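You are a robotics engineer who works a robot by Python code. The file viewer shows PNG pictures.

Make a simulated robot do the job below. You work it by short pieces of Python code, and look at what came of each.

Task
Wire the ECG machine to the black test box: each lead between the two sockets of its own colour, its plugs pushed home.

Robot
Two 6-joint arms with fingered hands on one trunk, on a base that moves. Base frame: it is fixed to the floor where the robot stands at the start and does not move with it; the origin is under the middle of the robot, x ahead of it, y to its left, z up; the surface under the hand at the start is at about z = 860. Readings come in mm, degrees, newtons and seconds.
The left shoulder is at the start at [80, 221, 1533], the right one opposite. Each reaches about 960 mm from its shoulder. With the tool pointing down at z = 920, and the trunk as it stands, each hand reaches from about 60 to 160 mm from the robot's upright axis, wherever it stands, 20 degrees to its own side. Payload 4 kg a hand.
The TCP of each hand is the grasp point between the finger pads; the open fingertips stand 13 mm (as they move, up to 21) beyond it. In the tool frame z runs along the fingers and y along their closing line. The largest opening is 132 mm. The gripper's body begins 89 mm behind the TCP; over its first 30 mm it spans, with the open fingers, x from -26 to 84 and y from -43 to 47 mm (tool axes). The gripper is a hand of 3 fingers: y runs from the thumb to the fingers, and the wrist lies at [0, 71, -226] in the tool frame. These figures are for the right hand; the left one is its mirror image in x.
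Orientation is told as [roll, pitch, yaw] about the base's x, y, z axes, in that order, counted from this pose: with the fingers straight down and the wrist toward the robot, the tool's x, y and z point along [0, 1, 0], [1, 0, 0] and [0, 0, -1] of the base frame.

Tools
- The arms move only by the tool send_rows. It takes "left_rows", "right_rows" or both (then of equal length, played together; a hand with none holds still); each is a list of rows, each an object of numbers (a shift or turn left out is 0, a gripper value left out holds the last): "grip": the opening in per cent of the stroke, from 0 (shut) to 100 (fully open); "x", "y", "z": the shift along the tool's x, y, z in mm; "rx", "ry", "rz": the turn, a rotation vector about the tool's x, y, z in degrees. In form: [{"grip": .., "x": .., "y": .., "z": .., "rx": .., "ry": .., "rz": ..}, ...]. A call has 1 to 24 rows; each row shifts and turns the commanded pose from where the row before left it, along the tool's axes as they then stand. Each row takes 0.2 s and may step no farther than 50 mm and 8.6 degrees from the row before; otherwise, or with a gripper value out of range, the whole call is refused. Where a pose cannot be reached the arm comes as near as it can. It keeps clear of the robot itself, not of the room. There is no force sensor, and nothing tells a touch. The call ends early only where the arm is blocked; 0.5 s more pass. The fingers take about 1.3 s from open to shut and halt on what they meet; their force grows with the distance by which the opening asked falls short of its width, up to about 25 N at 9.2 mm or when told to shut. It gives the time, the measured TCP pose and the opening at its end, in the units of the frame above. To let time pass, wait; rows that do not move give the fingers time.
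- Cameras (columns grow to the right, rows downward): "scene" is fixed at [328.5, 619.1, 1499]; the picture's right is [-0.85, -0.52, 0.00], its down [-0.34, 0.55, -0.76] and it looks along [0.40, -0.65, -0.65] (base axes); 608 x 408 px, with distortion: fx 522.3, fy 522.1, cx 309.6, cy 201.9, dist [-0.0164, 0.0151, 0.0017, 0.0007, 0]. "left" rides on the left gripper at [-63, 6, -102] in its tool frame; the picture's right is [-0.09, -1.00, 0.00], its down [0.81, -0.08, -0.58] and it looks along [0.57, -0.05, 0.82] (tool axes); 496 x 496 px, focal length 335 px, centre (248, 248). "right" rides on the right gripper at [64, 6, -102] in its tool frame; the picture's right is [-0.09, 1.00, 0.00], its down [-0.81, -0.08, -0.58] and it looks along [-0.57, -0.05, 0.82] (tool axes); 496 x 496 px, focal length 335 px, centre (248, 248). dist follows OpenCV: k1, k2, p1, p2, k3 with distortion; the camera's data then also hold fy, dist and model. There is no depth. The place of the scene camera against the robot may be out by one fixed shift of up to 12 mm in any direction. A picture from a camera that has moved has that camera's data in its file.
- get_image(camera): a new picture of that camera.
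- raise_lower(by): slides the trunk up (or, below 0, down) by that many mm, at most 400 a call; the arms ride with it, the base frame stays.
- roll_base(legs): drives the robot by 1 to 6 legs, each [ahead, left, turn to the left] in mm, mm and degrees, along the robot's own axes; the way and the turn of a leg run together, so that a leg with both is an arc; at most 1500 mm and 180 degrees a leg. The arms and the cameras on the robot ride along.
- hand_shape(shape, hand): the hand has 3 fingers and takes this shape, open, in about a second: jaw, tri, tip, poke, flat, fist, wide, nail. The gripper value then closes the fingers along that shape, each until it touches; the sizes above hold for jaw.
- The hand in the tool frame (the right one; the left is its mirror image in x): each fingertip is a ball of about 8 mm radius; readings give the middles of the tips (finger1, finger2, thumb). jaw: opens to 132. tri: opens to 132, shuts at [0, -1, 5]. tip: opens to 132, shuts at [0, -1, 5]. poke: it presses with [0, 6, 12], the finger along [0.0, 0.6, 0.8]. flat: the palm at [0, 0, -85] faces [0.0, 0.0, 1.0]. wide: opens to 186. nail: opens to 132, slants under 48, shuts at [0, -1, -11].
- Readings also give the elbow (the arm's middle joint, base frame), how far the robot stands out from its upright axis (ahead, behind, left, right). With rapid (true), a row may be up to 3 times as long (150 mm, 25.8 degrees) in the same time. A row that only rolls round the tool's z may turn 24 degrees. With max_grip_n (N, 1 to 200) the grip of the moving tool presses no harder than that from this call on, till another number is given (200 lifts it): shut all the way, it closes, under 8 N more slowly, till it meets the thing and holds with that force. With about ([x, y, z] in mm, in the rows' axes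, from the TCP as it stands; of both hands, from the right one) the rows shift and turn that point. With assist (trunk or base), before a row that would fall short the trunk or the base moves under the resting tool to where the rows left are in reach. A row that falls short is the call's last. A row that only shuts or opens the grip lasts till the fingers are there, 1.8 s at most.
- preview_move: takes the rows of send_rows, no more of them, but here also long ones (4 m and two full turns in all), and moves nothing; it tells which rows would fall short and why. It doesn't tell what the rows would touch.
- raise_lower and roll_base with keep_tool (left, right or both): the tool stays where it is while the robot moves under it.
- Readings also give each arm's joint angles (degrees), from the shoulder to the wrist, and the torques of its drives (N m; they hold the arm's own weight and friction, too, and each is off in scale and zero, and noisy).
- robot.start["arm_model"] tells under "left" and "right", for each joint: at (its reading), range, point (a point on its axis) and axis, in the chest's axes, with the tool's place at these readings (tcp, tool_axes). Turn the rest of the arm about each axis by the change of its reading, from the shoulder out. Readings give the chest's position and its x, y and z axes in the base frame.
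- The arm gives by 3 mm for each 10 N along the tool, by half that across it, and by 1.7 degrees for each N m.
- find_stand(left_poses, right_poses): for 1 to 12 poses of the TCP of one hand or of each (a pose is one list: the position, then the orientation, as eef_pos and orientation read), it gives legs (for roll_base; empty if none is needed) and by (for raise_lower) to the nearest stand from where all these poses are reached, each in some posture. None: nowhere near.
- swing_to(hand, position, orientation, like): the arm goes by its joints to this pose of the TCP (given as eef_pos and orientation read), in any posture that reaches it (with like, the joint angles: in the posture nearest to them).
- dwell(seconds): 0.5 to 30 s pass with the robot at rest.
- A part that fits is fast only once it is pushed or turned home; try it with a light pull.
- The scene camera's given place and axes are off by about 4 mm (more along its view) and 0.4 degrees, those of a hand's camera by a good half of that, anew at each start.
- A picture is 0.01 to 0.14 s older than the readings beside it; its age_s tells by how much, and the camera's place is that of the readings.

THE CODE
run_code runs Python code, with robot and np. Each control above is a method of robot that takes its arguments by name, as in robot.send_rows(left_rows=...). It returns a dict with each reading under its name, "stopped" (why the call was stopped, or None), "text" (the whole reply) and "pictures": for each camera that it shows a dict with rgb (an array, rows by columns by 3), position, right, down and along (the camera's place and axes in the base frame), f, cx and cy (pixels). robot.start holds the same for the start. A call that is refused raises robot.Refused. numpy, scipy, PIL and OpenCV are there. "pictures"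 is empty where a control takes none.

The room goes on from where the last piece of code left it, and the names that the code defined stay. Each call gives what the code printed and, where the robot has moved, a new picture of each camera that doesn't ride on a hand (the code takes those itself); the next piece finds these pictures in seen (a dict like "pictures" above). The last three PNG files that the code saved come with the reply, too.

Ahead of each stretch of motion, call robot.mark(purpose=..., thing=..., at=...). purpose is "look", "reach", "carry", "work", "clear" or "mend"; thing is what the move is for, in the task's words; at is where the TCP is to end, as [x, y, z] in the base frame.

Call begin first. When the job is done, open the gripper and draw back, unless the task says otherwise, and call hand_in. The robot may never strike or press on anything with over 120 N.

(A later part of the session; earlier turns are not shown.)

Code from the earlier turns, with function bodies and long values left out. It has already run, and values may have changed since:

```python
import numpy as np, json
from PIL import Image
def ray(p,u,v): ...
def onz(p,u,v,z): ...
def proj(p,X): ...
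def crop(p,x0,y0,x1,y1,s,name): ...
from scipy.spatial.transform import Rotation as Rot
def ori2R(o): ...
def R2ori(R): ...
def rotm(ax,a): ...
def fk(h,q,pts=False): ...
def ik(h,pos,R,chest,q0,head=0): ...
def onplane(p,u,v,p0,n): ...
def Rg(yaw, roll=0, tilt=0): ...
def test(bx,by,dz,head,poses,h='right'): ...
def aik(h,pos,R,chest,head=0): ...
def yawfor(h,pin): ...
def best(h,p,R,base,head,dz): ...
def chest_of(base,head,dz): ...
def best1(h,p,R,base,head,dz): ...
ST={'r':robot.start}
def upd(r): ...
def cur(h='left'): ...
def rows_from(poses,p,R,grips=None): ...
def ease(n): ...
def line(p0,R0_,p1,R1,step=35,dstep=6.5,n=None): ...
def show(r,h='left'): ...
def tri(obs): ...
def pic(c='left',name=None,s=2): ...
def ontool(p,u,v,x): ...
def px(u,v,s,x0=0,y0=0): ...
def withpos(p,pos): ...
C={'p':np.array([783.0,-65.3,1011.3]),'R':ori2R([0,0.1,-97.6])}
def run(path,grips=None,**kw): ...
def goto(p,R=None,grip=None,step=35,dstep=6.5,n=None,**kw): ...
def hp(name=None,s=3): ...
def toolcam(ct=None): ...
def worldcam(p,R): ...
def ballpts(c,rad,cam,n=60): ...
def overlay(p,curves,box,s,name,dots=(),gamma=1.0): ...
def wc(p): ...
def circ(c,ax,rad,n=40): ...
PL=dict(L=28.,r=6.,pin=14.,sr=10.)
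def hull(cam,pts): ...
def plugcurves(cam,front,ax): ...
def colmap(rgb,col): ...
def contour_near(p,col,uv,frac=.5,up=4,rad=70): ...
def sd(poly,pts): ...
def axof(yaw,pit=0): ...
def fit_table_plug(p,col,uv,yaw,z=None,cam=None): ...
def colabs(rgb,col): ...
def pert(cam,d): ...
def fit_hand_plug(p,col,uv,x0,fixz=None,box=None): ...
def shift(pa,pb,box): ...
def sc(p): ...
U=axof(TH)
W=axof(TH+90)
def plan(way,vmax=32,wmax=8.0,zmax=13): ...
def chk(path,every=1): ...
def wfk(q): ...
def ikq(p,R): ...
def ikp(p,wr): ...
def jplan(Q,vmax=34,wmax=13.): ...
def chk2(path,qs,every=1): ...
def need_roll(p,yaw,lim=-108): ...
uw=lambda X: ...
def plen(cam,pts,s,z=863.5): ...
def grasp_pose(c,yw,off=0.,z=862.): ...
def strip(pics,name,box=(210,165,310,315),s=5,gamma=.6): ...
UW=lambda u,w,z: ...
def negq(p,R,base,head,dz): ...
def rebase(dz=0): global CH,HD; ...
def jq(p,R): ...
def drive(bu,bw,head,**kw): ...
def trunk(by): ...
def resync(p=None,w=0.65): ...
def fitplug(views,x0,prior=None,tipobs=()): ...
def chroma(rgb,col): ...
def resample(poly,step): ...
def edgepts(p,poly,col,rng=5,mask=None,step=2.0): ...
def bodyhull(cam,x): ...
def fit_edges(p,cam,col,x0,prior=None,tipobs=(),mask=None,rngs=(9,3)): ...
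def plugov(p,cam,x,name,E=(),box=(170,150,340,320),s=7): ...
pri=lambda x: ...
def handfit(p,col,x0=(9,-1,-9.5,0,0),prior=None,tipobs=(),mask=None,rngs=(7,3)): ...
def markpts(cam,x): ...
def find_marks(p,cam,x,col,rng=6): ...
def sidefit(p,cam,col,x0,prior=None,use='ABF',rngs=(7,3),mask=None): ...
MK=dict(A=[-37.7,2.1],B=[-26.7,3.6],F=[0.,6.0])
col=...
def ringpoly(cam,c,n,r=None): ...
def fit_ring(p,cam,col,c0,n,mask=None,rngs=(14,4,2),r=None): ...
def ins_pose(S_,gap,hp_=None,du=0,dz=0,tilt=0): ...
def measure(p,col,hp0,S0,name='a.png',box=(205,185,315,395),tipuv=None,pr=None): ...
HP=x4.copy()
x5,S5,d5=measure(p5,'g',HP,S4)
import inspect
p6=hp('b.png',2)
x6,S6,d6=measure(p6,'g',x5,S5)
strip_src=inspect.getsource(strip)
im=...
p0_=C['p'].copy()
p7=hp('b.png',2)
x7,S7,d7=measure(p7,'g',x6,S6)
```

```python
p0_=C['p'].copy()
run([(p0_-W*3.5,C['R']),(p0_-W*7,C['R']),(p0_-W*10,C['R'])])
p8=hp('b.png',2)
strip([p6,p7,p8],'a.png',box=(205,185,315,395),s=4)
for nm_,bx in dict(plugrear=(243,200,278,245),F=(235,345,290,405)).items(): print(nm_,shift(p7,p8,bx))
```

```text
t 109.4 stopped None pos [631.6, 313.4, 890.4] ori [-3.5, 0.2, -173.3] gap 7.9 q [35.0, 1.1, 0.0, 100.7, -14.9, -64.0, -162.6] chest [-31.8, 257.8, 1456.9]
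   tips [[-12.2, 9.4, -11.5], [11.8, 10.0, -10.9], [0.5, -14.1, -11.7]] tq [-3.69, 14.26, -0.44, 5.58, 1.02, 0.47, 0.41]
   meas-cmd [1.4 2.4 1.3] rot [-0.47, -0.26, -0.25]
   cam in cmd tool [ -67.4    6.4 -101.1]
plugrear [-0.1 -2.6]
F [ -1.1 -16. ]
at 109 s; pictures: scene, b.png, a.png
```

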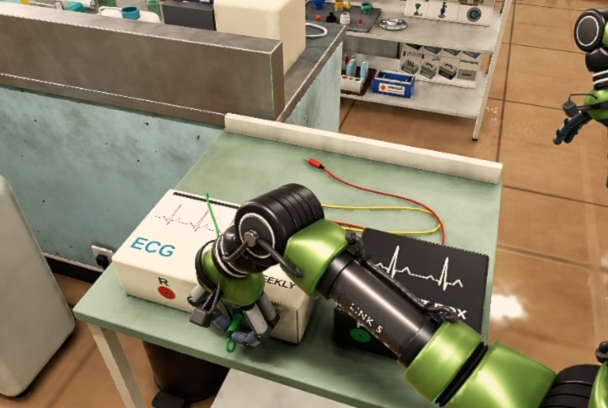

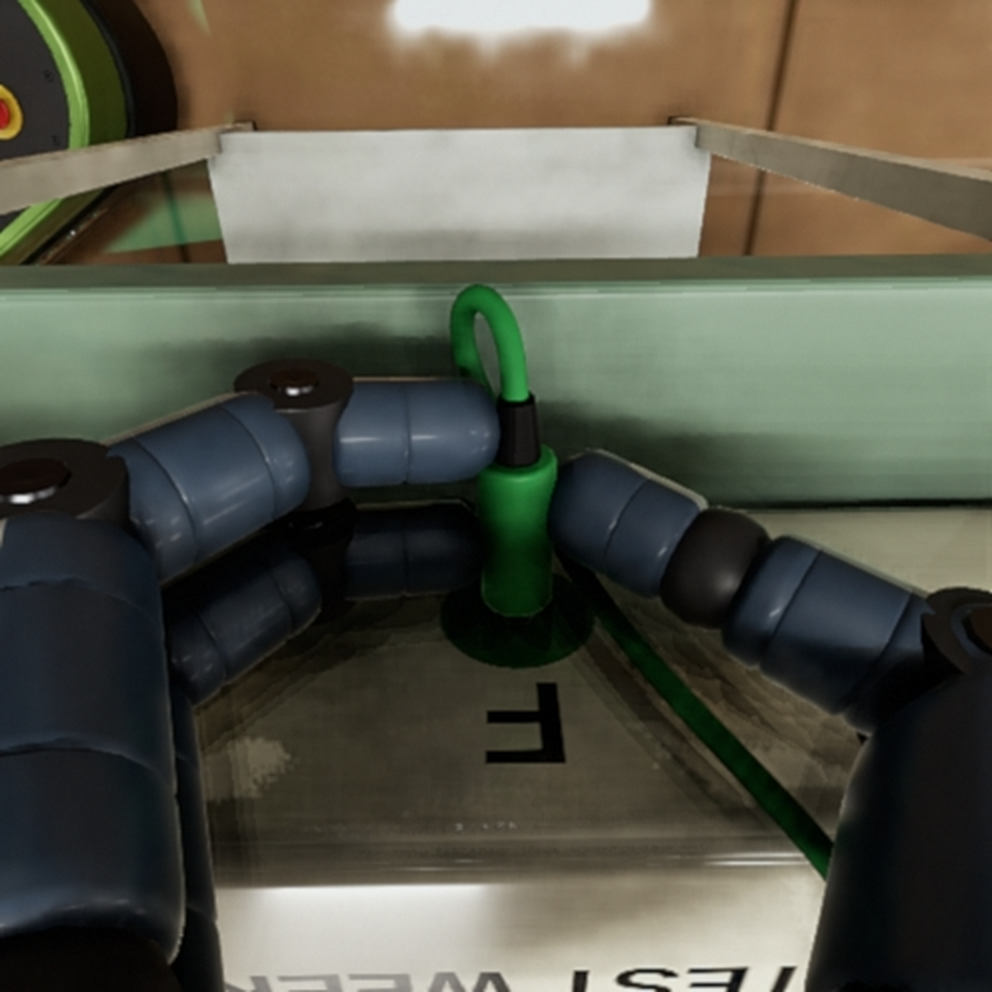

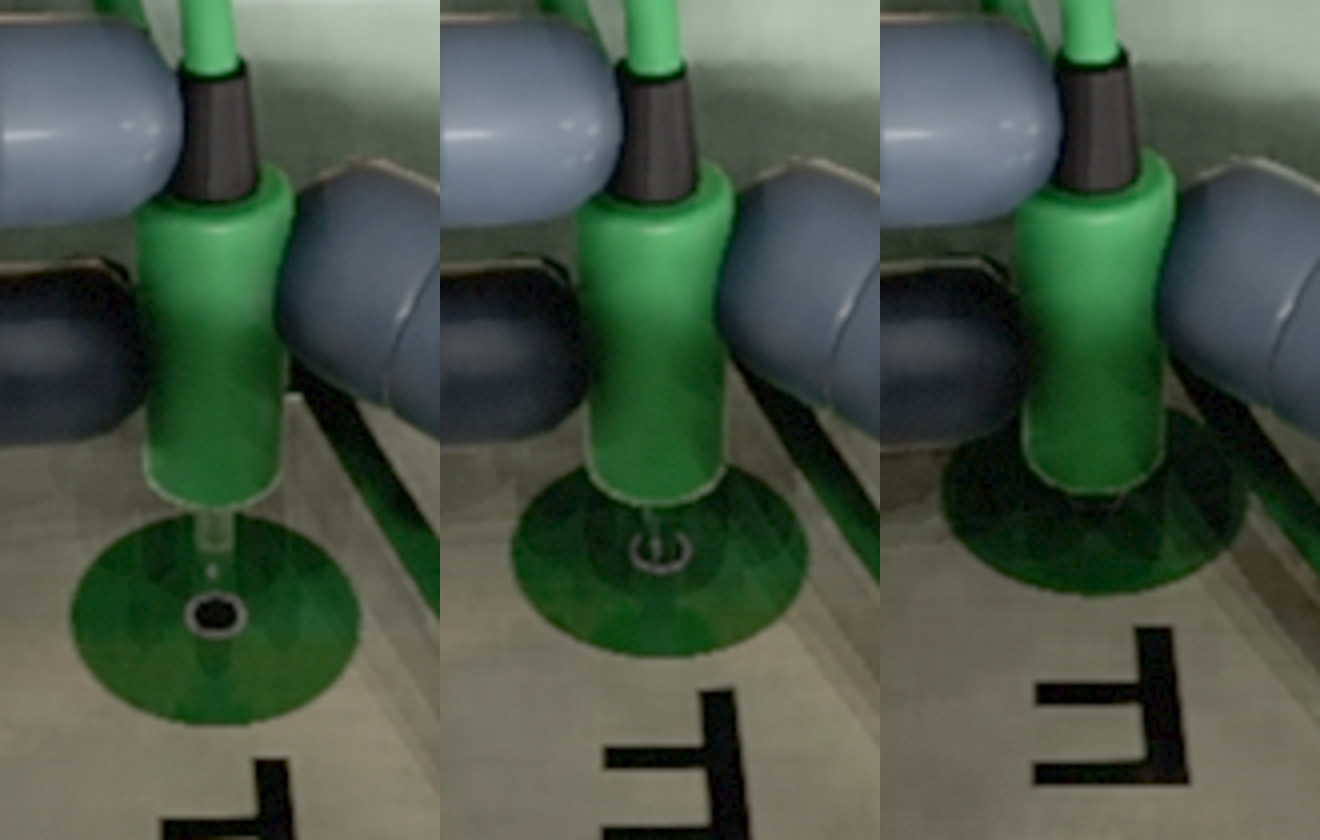

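```python
x8,S8,d8=measure(p8,'g',x6,S7)
im=Image.fromarray(((p8['rgb']/255.)**0.4*255).astype(np.uint8)).crop((160,240,320,345)).resize((160*8,105*8),Image.BICUBIC); im.save('b.png')
print(MK, PL)
```

```text
plug [  5.2  -2.6 -12.8  -6.1  -3.6] [-0.  0.] ring [ 21.3  -4.4 -15.8] 0.08 61 world (685.9, 139.1) 903.4 
 hole-tip: dU 0.1 dW 11.6 dz 2.1
{'A': [-37.7, 2.1], 'B': [-26.7, 3.6], 'F': [0.0, 6.0]} {'L': 28.0, 'r': 6.0, 'pin': 14.0, 'sr': 10.0}
at 109 s; pictures: a.png, b.png
```

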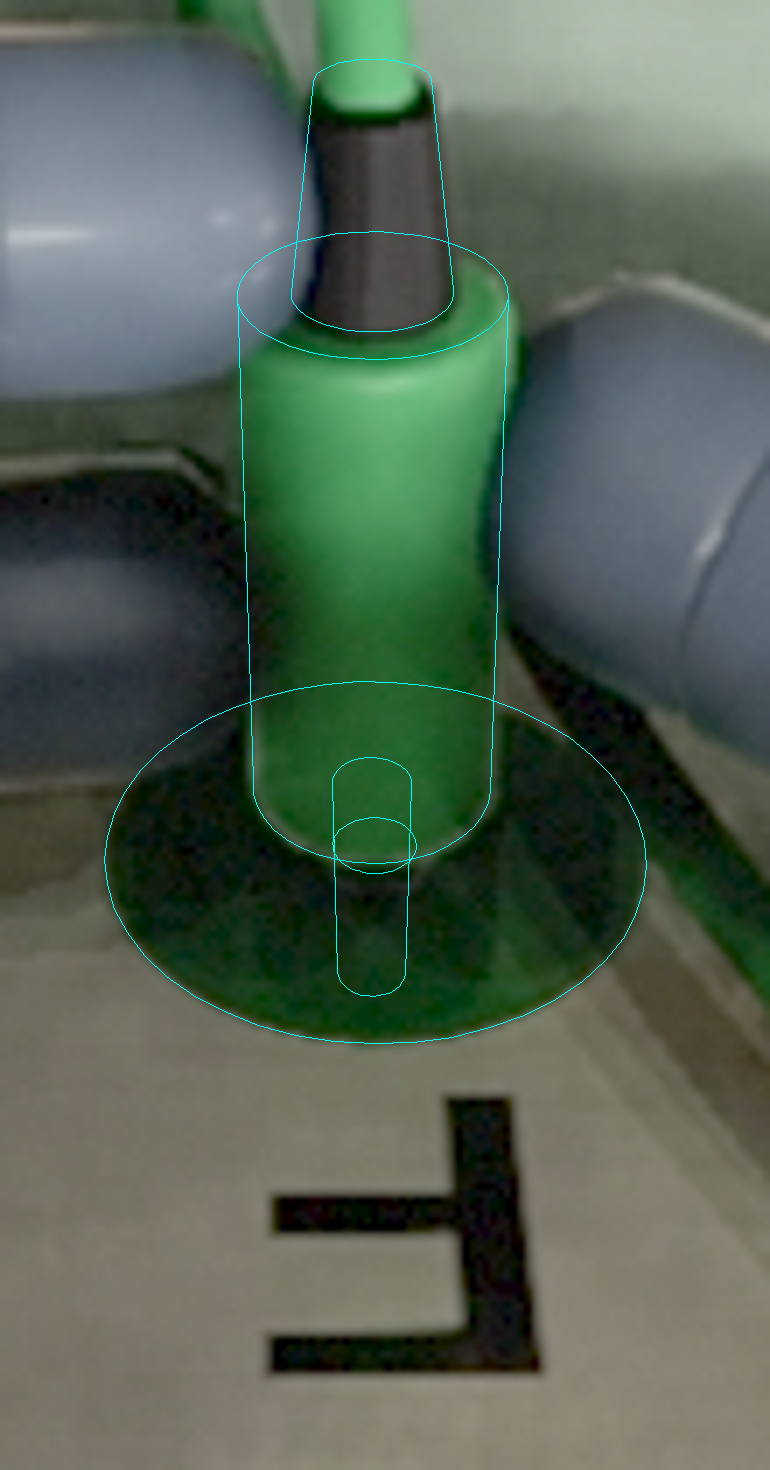

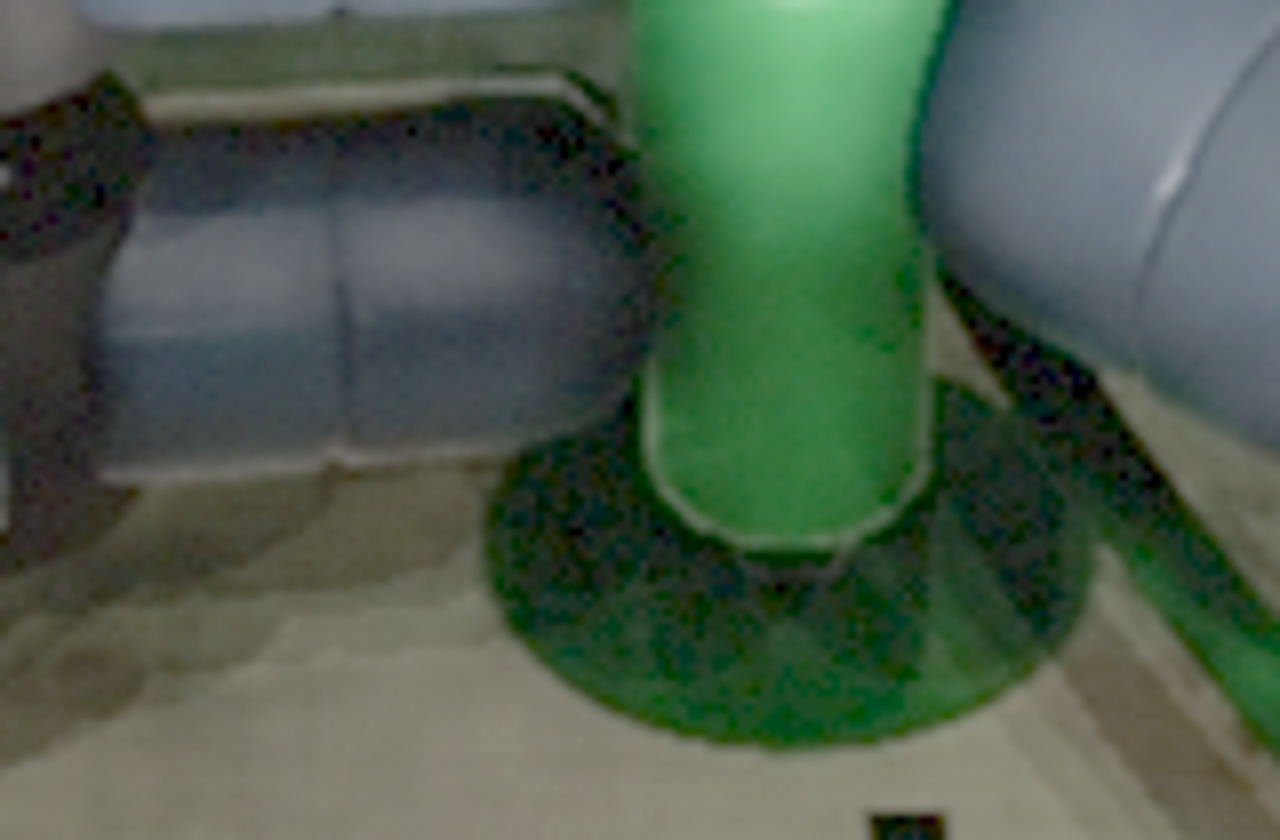

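```python
p0_=C['p'].copy(); R_=C['R']
robot.mark(purpose='work',thing='green plug: press home in the ECG green socket',at=[float(v) for v in p0_+W*1.5])
up=np.array([0,0,1.2])
run([(p0_+W*1.5,R_),(p0_+W*2,R_),(p0_+W*5.5+up*.5,R_),(p0_+W*9+up,R_)],[12,12,12,12])
p9=hp('b.png',2)
strip([p8,p9],'a.png',box=(185,165,335,375),s=4)
```

```text
t 110.6 stopped None pos [629.2, 318.4, 890.5] ori [-3.5, 0.3, -173.3] gap 16.9 q [35.9, 0.6, 0.0, 101.5, -14.2, -63.9, -163.6] chest [-32.7, 257.5, 1457.6]
   tips [[-11.9, 16.4, -11.5], [11.8, 16.0, -11.6], [-0.1, -17.1, -12.3]] tq [0.93, 10.78, 0.06, 5.03, 0.03, 0.06, -0.13]
   meas-cmd [ 1.  -1.3  0.2] rot [-0.46, -0.36, -0.25]
   cam in cmd tool [ -63.1    6.7 -101.3]
at 111 s; pictures: scene, b.png, a.png
```

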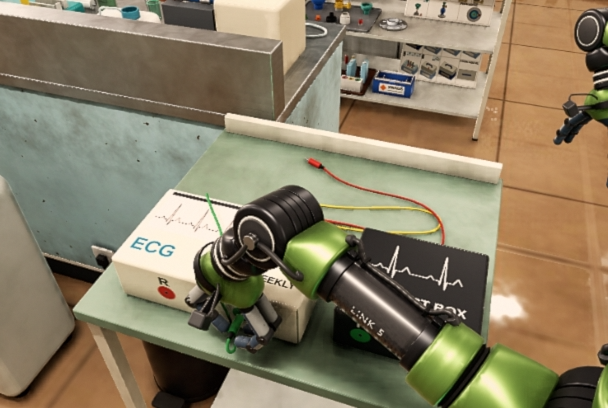

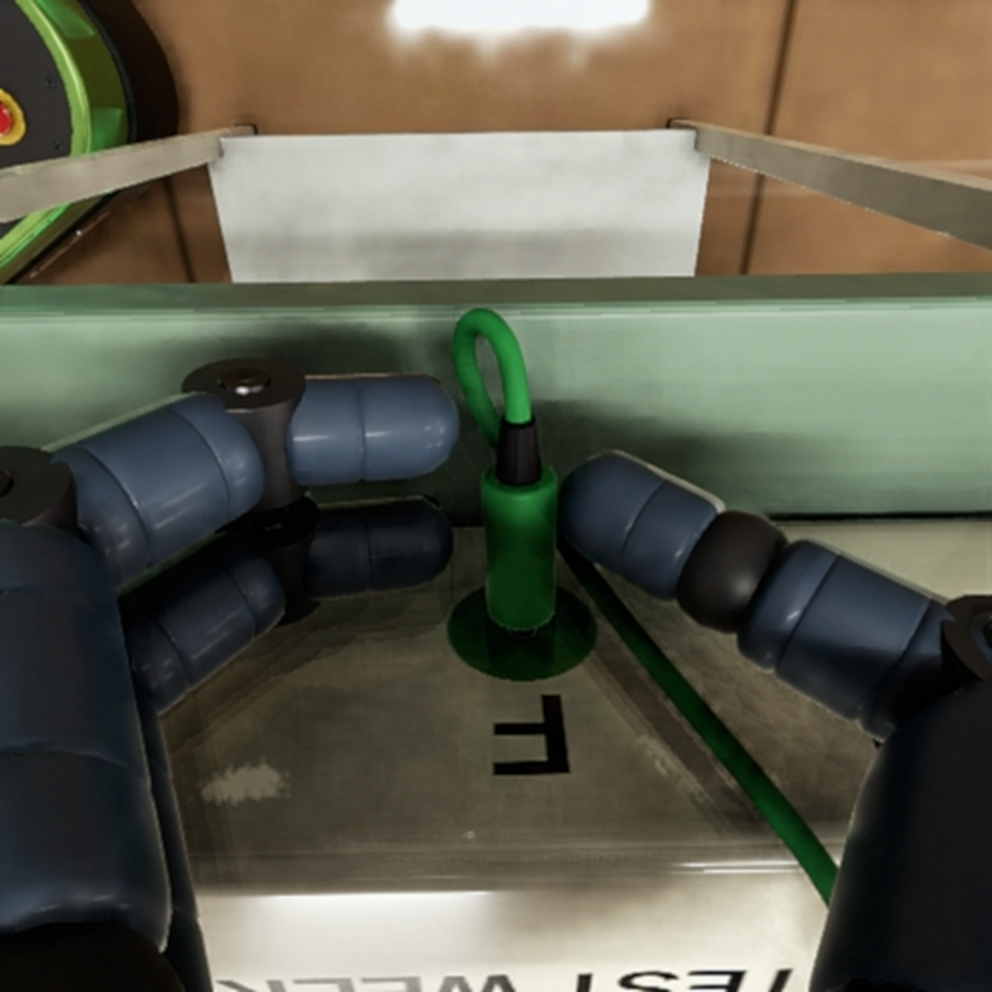

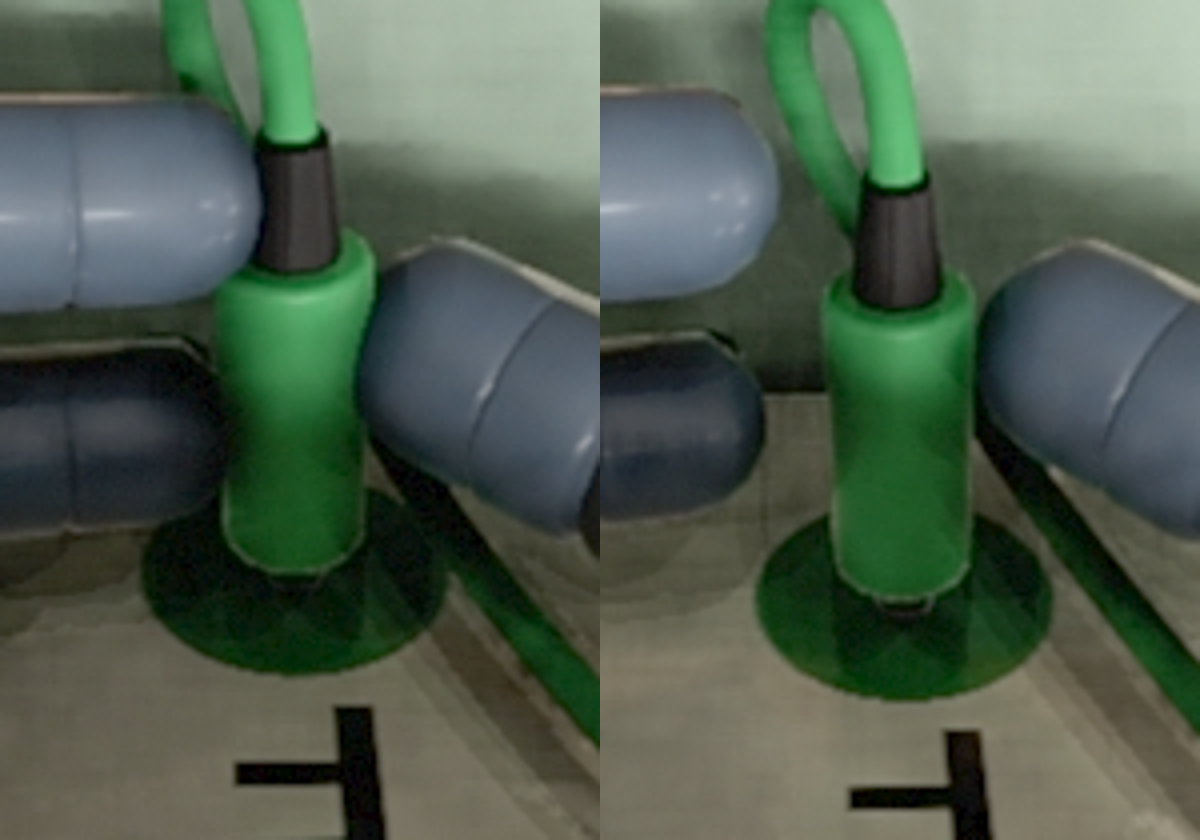

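```python
x9,S9,d9=measure(p9,'g',np.array([9,-3,-13,-6,-4]),S7)
print(shift(p8,p9,(235,335,290,390)),shift(p7,p9,(235,350,290,405)))
```

```text
plug [  9.6  -3.9 -11.6  -7.2  -4.6] [ 0. -0.] ring [ 26.9  -6.  -13.7] 0.1 78 world (686.9, 142.6) 902.1 
 hole-tip: dU -0.3 dW 10.5 dz 0.7
[2.5 5.9] [  1.4 -10.2]
at 111 s; pictures: a.png
```

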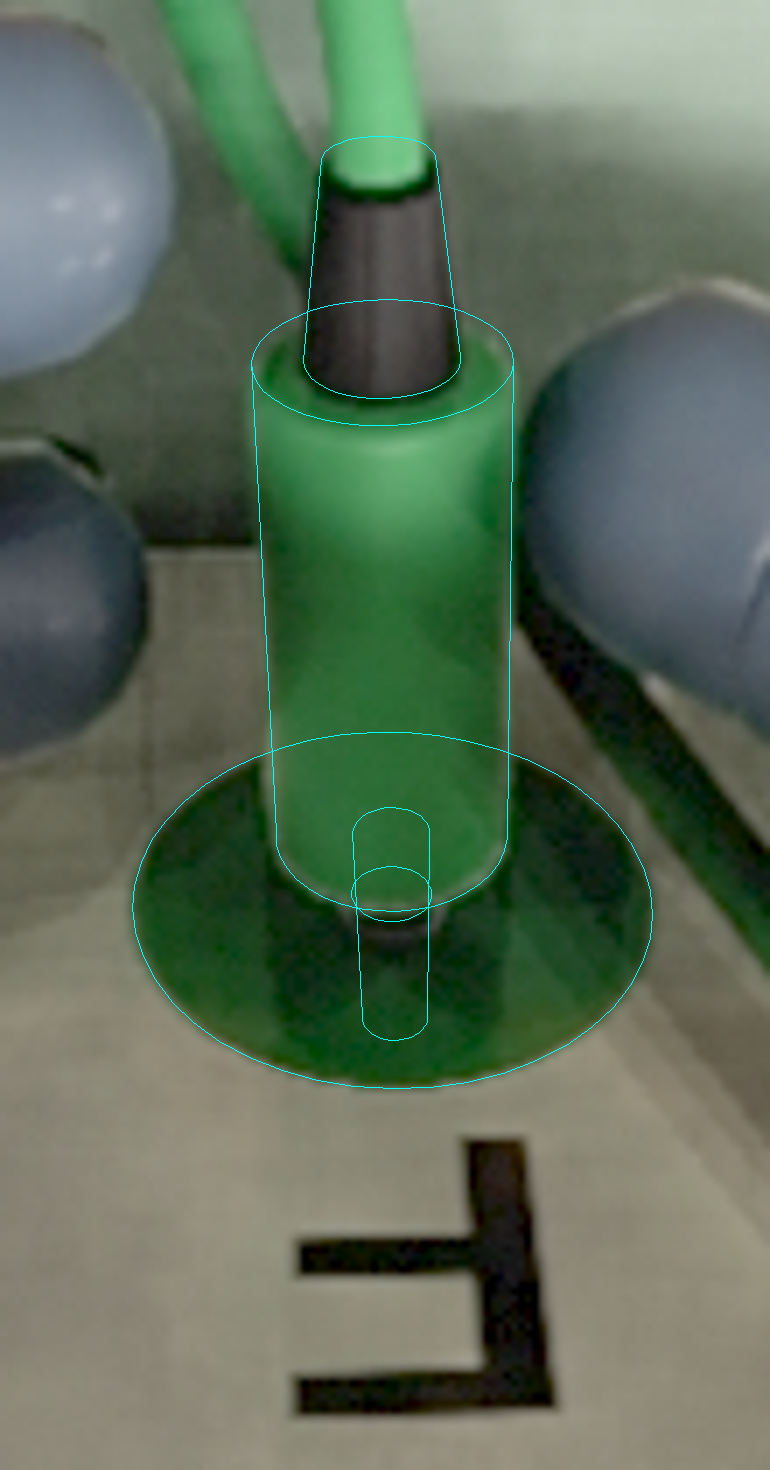

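```python
p0_=C['p']-C['R'][:,1]*0.7+W*0.5; R_=C['R']
run([(p0_,R_),(p0_,R_)],[0,0],max_grip_n=16)
pa=hp()
run([(p0_-W*3,R_),(p0_-W*6,R_),(p0_-W*8.5,R_)])
pb=hp('b.png',2)
strip([p9,pa,pb],'a.png',box=(205,185,315,395),s=4)
print('F',shift(pa,pb,(235,342,290,395)),'plug',shift(pa,pb,(243,205,278,250)))
```

```text
t 111.8 stopped None pos [631.8, 319.8, 891.1] ori [-3.5, 0.3, -173.3] gap 7.4 q [35.9, 0.7, 0.0, 101.3, -14.2, -64.0, -163.6] chest [-32.2, 257.6, 1457.6]
   tips [[-12.2, 10.3, -11.1], [11.8, 9.8, -11.3], [1.0, -11.9, -13.3]] tq [0.15, 11.06, -0.04, 6.2, -0.05, -0.03, -0.06]
   meas-cmd [ 3.  -0.5  0.8] rot [-0.46, -0.36, -0.25]
   cam in cmd tool [ -63.8    6.  -100.6]
t 112.7 stopped None pos [631.4, 317.1, 890.4] ori [-3.7, 0.2, -173.2] gap 6.4 q [35.2, 1.1, 0.0, 100.7, -14.8, -64.1, -162.8] chest [-32.6, 260.4, 1457.1]
   tips [[-12.2, 10.3, -11.1], [11.8, 9.8, -11.3], [1.0, -11.9, -13.3]] tq [-6.41, 14.15, -0.38, 4.79, 2.26, 0.76, 0.72]
   meas-cmd [0.7 5.1 0.1] rot [-0.27, -0.23, -0.15]
   cam in cmd tool [ -69.8    6.9 -101.1]
F [-1.7 -2.8] plug [ 0.2 -3.1]
at 113 s; pictures: scene, b.png, a.png
```

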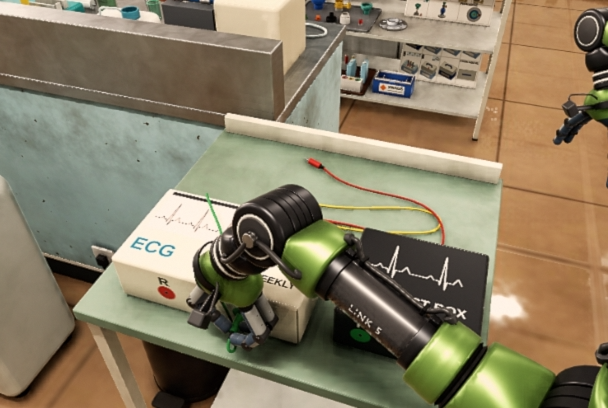

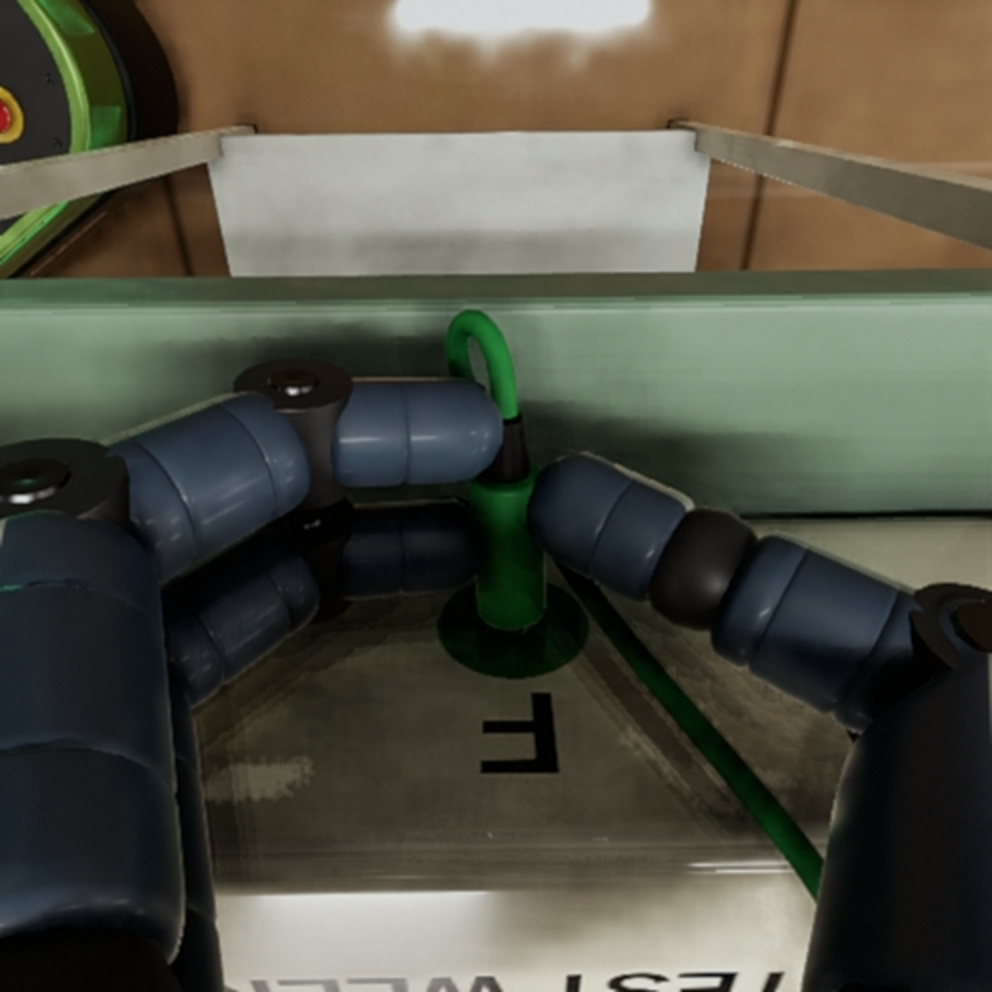

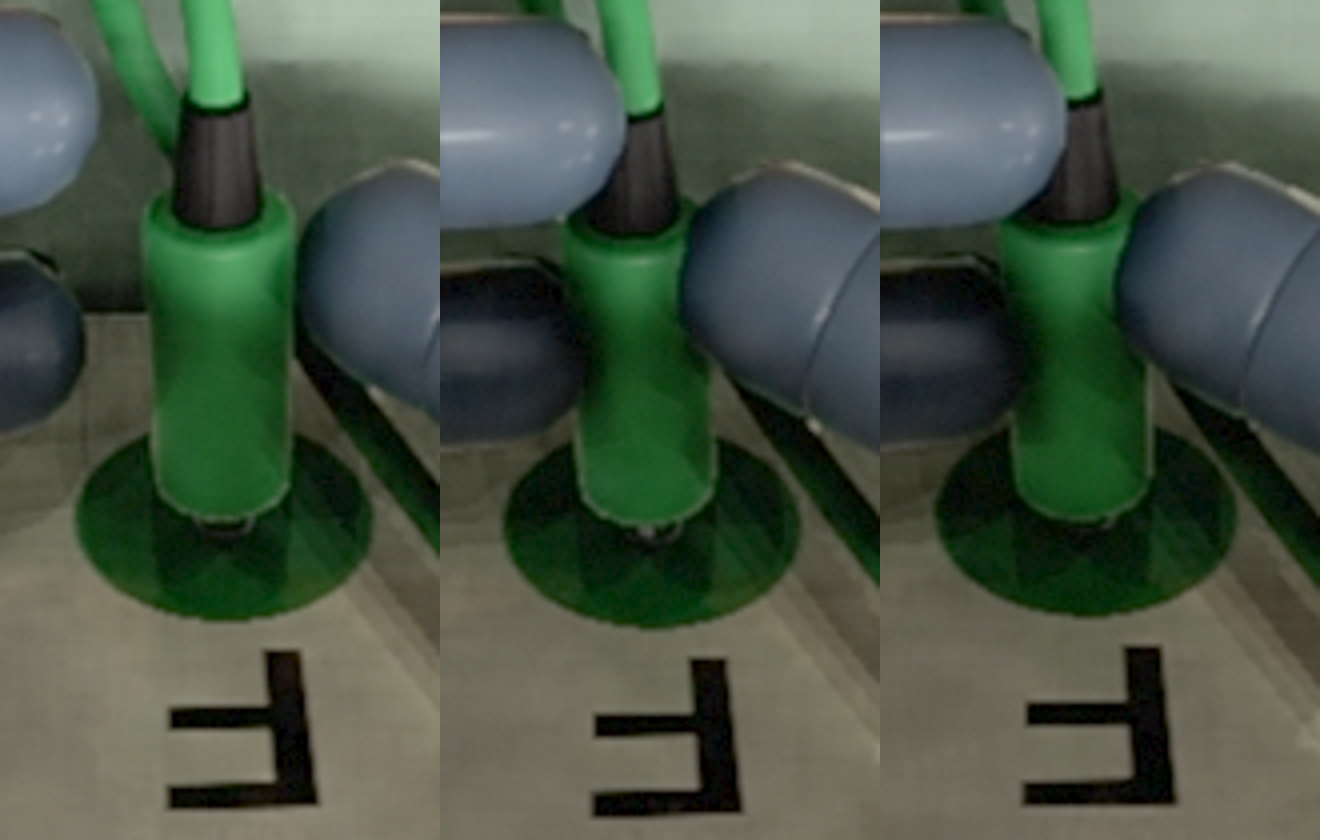

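```python
def jac(q):
    q=np.array(q,float); p,R=wfk(q)[:2]; J=np.zeros((6,7))
    for i in range(7):
        d=q.copy(); d[i]+=.01; p2_,R2=wfk(d)[:2]
        J[:3,i]=(p2_-p)/np.radians(.01)/1000; J[3:,i]=Rot.from_matrix(R2@R.T).as_rotvec()/np.radians(.01)
    return J
q=ST['r']['left_joint angles']; J=jac(q); print(np.round(J,2))
t0_=np.array([0.5,10.9,0,5.5,0,0,-.1])
for t_ in ([-3.69, 14.26, -0.44, 5.58, 1.02, 0.47, 0.41],ST['r']['left_joint torques']):
    F=np.linalg.lstsq(J[:3].T,np.array(t_)-t0_,rcond=None)[0]; print('F',F@U,F@W,F[2],'res',(J[:3].T@F-(np.array(t_)-t0_)).round(2).tolist())
print('table edge',shift(pa,pb,(20,125,120,165)),shift(pa,pb,(380,120,470,160)),'F',shift(pa,pb,(235,342,290,395)),'top',shift(pa,pb,(130,430,370,474)))
```

```text
[[ 0.1  0.6  0.   0.2 -0.   0.2  0. ]
 [ 0.5 -0.1  0.  -0.  -0.2 -0.  -0.1]
 [-0.   0.5  0.   0.4 -0.   0.1 -0. ]
 [-0.  -0.2 -0.  -0.2 -1.  -0.1 -0.6]
 [ 0.  -1.   0.  -1.   0.2 -1.  -0.1]
 [ 1.   0.   0.   0.  -0.2 -0.2  0.8]]
F 2.6891367848654095 -9.491836218151182 -1.4456090167954698 res [0.51, -0.51, 0.44, 0.51, 0.86, 0.87, 0.33]
F 2.330780268479106 -15.407160332610921 -4.212083557418647 res [0.65, -0.54, 0.38, 0.55, 1.03, 0.88, 0.57]
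table edge [-0.5 -4.9] [ 1.4 -3.9] F [-1.7 -2.8] top [ 3.8 -1.9]
at 113 s; pictures: none, as the robot has not moved
```

```python
p0_=C['p'].copy(); R_=C['R']
run([(p0_-W*1,R_),(p0_-W*3,R_),(p0_-W*5,R_)],[0,0,0],max_grip_n=25)
pc=hp('b.png',2)
def force(t0=t0_):
    J=jac(ST['r']['left_joint angles']); F=np.linalg.lstsq(J[:3].T,np.array(ST['r']['left_joint torques'])-t0,rcond=None)[0]; print('   F(U,W,z)',round(F@U,1),round(F@W,1),round(F[2],1)); return F
force()
strip([p9,pb,pc],'a.png',box=(205,185,315,395),s=4)
print('F',shift(pb,pc,(235,342,290,395)),'plug',shift(pb,pc,(243,205,278,250)),'table',shift(pb,pc,(380,120,470,160)))
```

```text
t 113.5 stopped None pos [632.3, 312.2, 890.3] ori [-3.7, 0.2, -173.2] gap 6.6 q [34.8, 1.4, 0.0, 100.5, -15.1, -64.1, -162.3] chest [-32.2, 260.1, 1457.1]
   tips [[-12.2, 10.3, -11.1], [11.8, 9.8, -11.3], [0.2, -11.2, -13.7]] tq [-7.11, 14.29, -0.45, 5.03, 2.58, 0.62, 0.82]
   meas-cmd [0.5 5.1 0. ] rot [-0.27, -0.23, -0.15]
   cam in cmd tool [-69.4   5.8 -99.7]
   F(U,W,z) 1.1 -16.6 -3.2
F [-0.9 -8.4] plug [-0.2 -0.8] table [ 1.3 -9.9]
at 113 s; pictures: scene, b.png, a.png
```

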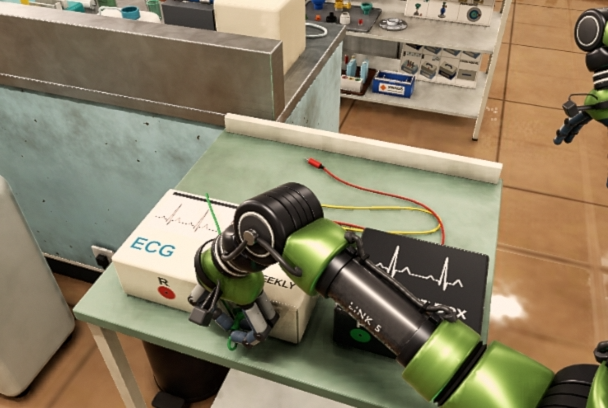

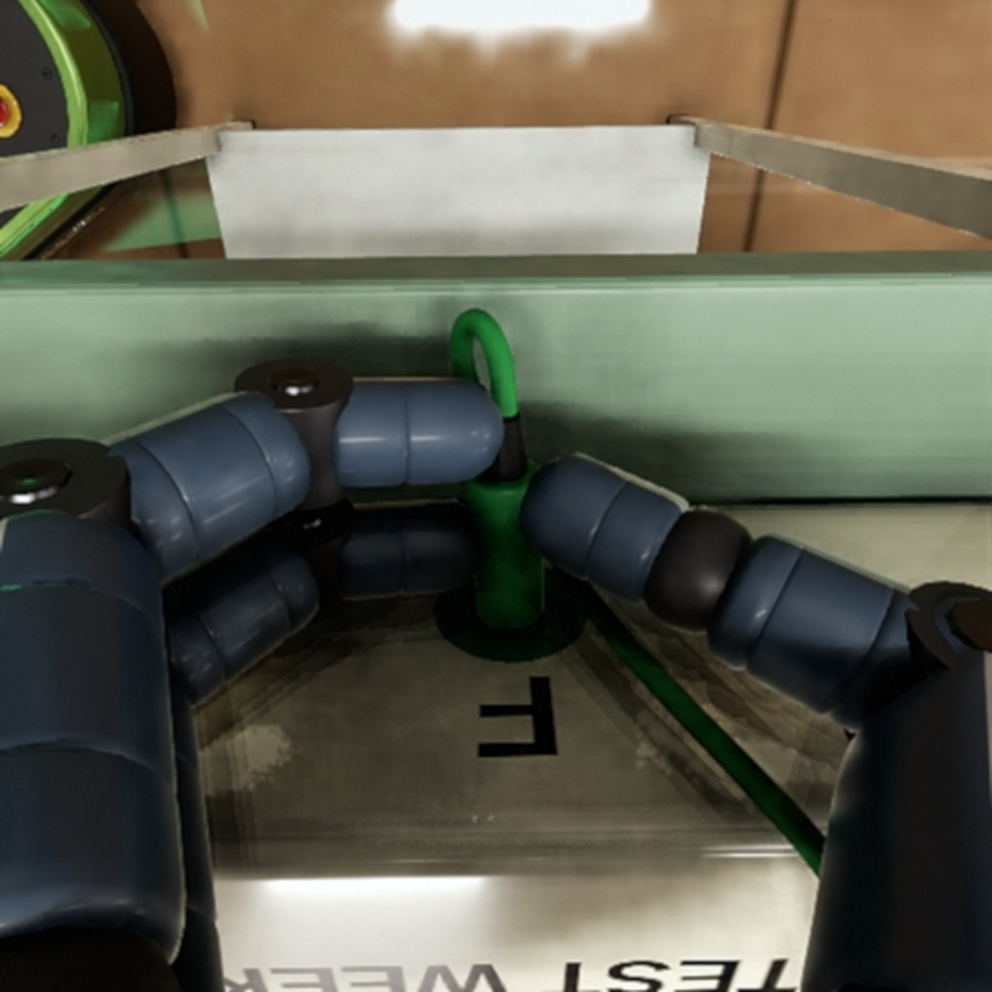

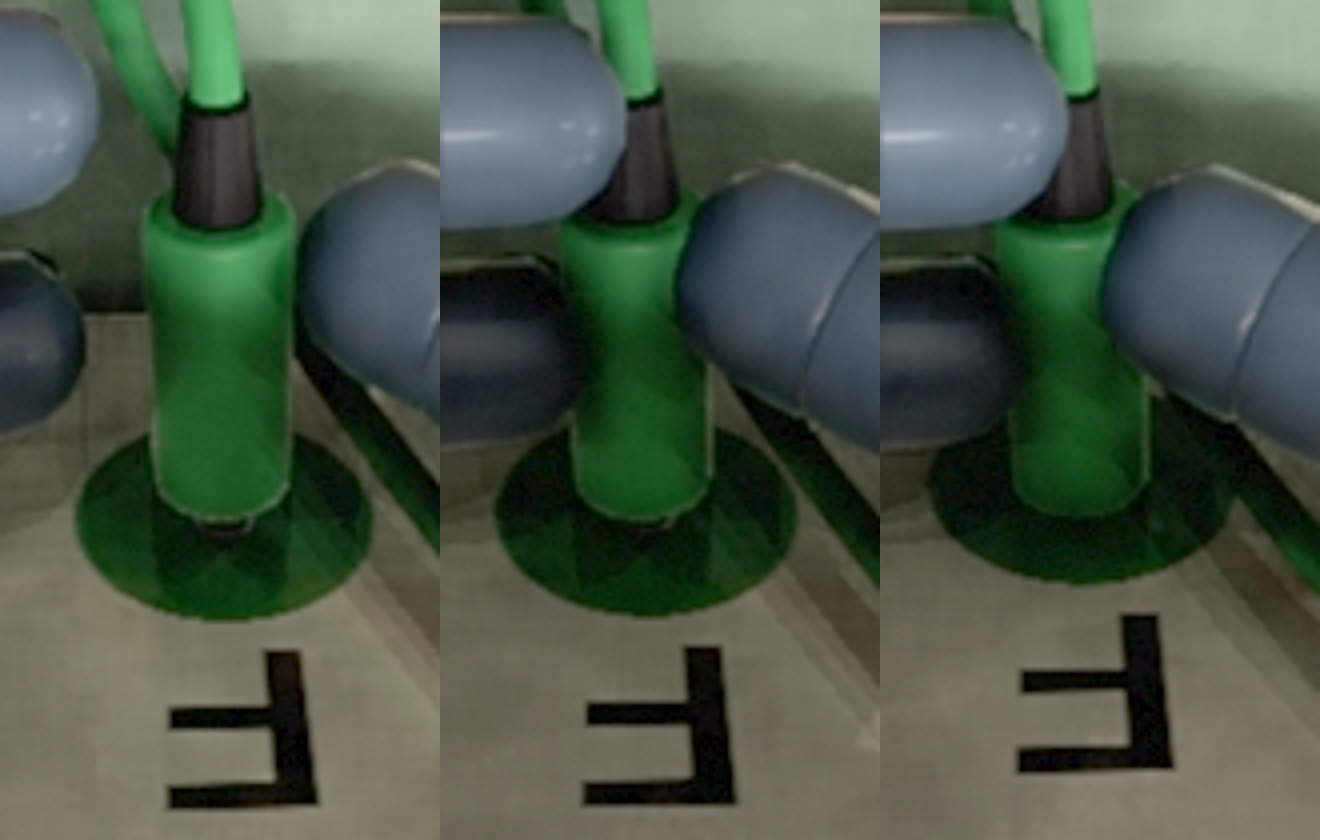

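```python
p0_=C['p'].copy(); R_=C['R']
robot.mark(purpose='work',thing='green plug: light pull to check it holds',at=[float(v) for v in p0_+W*9.5])
run([(p0_+W*4,R_),(p0_+W*7.5,R_),(p0_+W*9.5,R_)])
pd_=hp('b.png',2); force()
strip([pb,pc,pd_],'a.png',box=(205,185,315,395),s=4)
print('F',shift(pc,pd_,(235,332,290,390)),'plug',shift(pc,pd_,(243,205,278,250)),'table',shift(pc,pd_,(380,115,470,155)))
```

```text
t 114.2 stopped None pos [632.5, 313.7, 890.1] ori [-3.4, 0.3, -173.3] gap 6.3 q [35.4, 1.1, 0.0, 100.9, -14.5, -63.9, -163.0] chest [-30.6, 256.3, 1457.0]
   tips [[-12.2, 10.3, -11.1], [11.8, 9.8, -11.3], [0.2, -11.2, -13.7]] tq [0.43, 9.54, -0.45, 5.04, 0.1, -0.22, -0.15]
   meas-cmd [ 2.8 -2.7 -0.2] rot [-0.56, -0.37, -0.25]
   cam in cmd tool [ -62.     4.5 -100.3]
   F(U,W,z) -1.7 0.4 -0.5
F [-0.3 -0.7] plug [-0.1  1.6] table [ 1.1 -1. ]
at 114 s; pictures: scene, b.png, a.png
```

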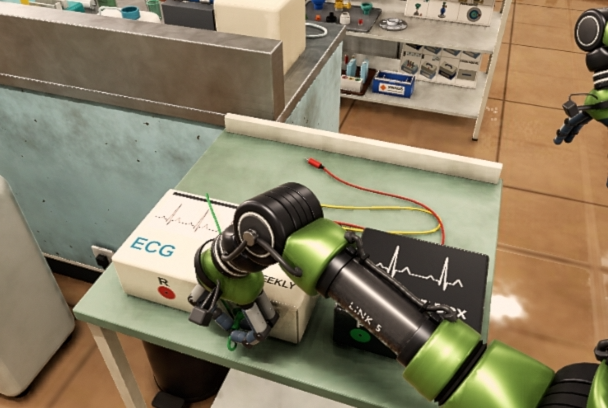

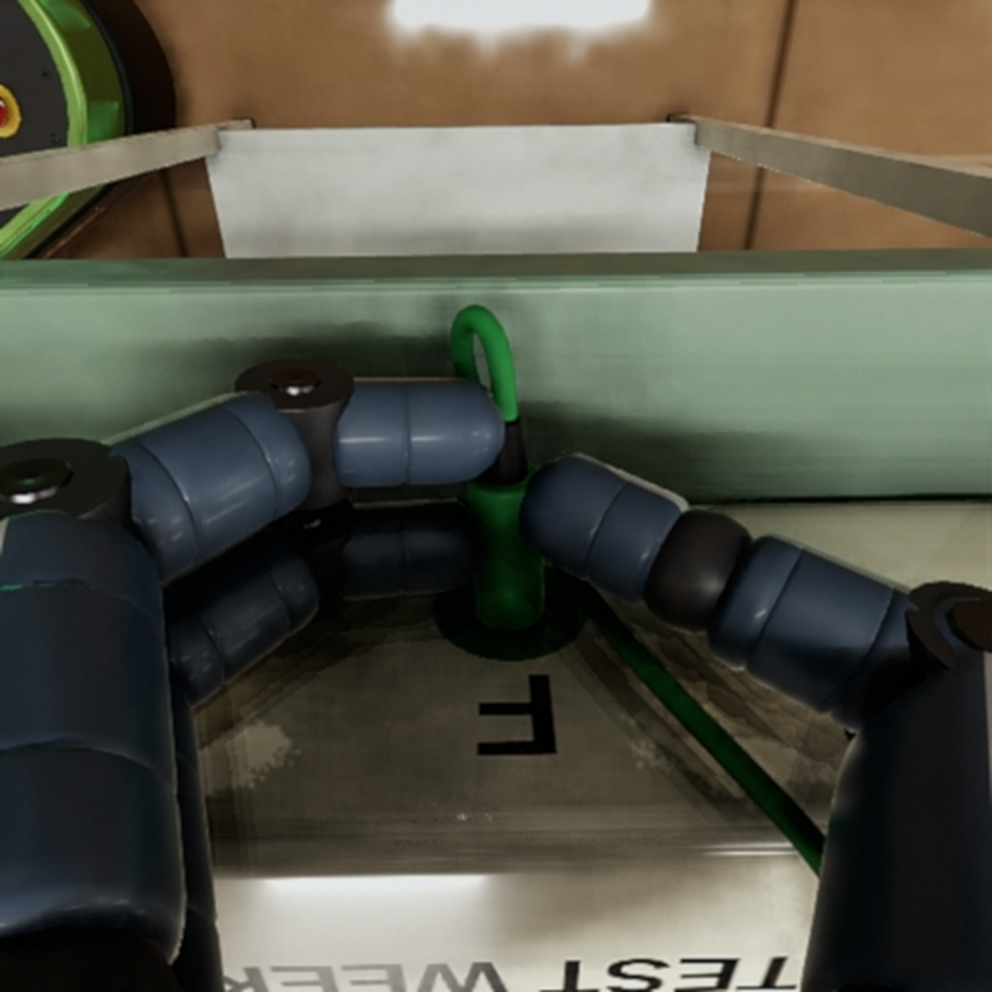

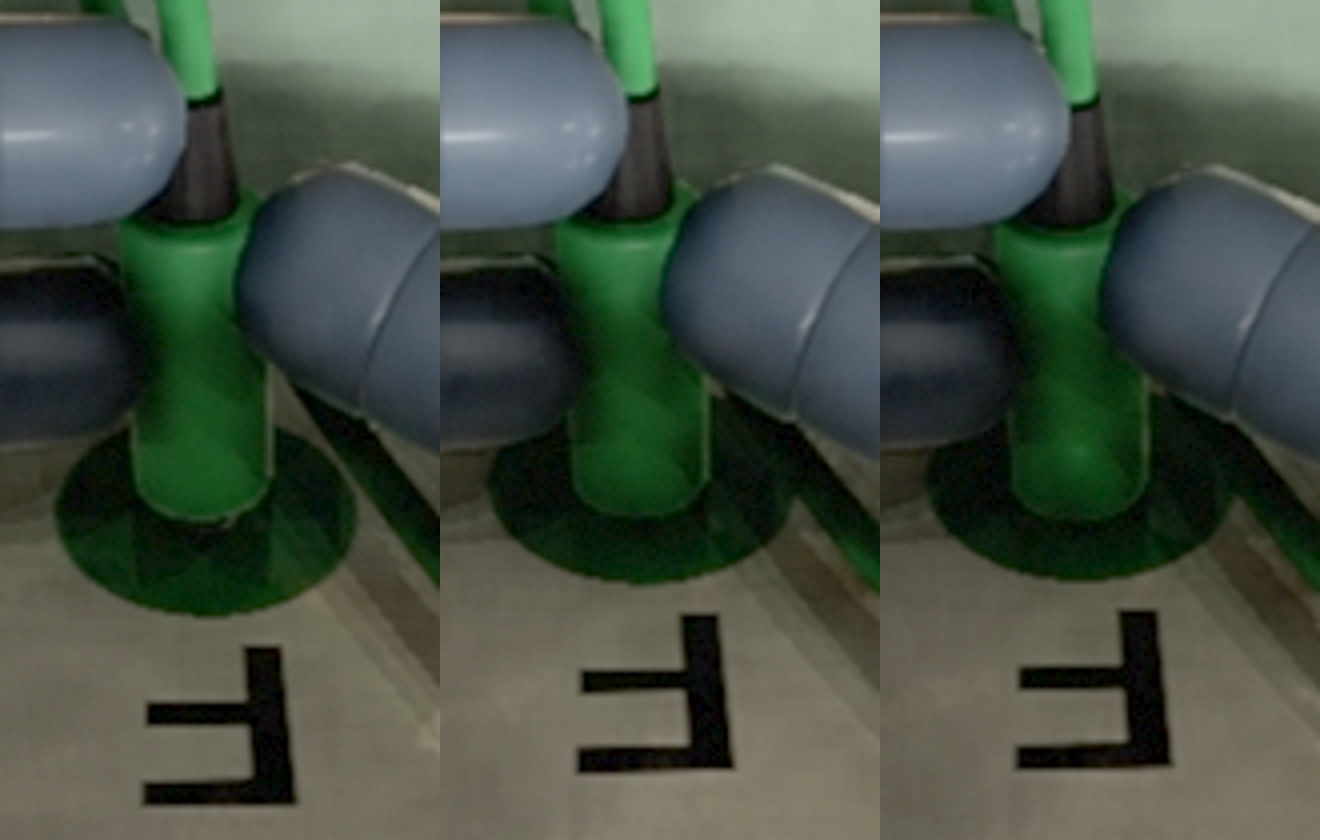

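```python
p0_=C['p'].copy(); R_=C['R']
run([(p0_+W*1.5,R_),(p0_+W*3,R_)])
pe=hp(); force()
strip([pc,pd_,pe],'a.png',box=(205,185,315,395),s=4)
print('F',shift(pd_,pe,(235,332,290,390)),'plug',shift(pd_,pe,(243,205,278,250)),'table',shift(pd_,pe,(380,115,470,155)))
Image.fromarray(seen['scene']['rgb']).crop((100,150,400,380)).resize((1200,920),Image.BICUBIC).save('b.png')
```

```text
t 114.9 stopped None pos [632.9, 315.1, 889.9] ori [-3.5, 0.4, -173.2] gap 6.3 q [35.6, 1.0, 0.0, 101.1, -14.3, -63.9, -163.2] chest [-31.3, 254.1, 1456.7]
   tips [[-11.7, 8.8, -11.5], [11.8, 9.8, -11.3], [0.2, -11.2, -13.7]] tq [4.46, 8.09, 0.2, 5.55, -1.45, -0.64, -0.57]
   meas-cmd [ 3.9 -4.2 -0.4] rot [-0.45, -0.46, -0.15]
   cam in cmd tool [ -59.2    4.3 -101.5]
   F(U,W,z) -2.6 9.4 2.0
F [0.5 0.3] plug [0.4 1.4] table [1.8 1.3]
at 115 s; pictures: scene, a.png, b.png
```

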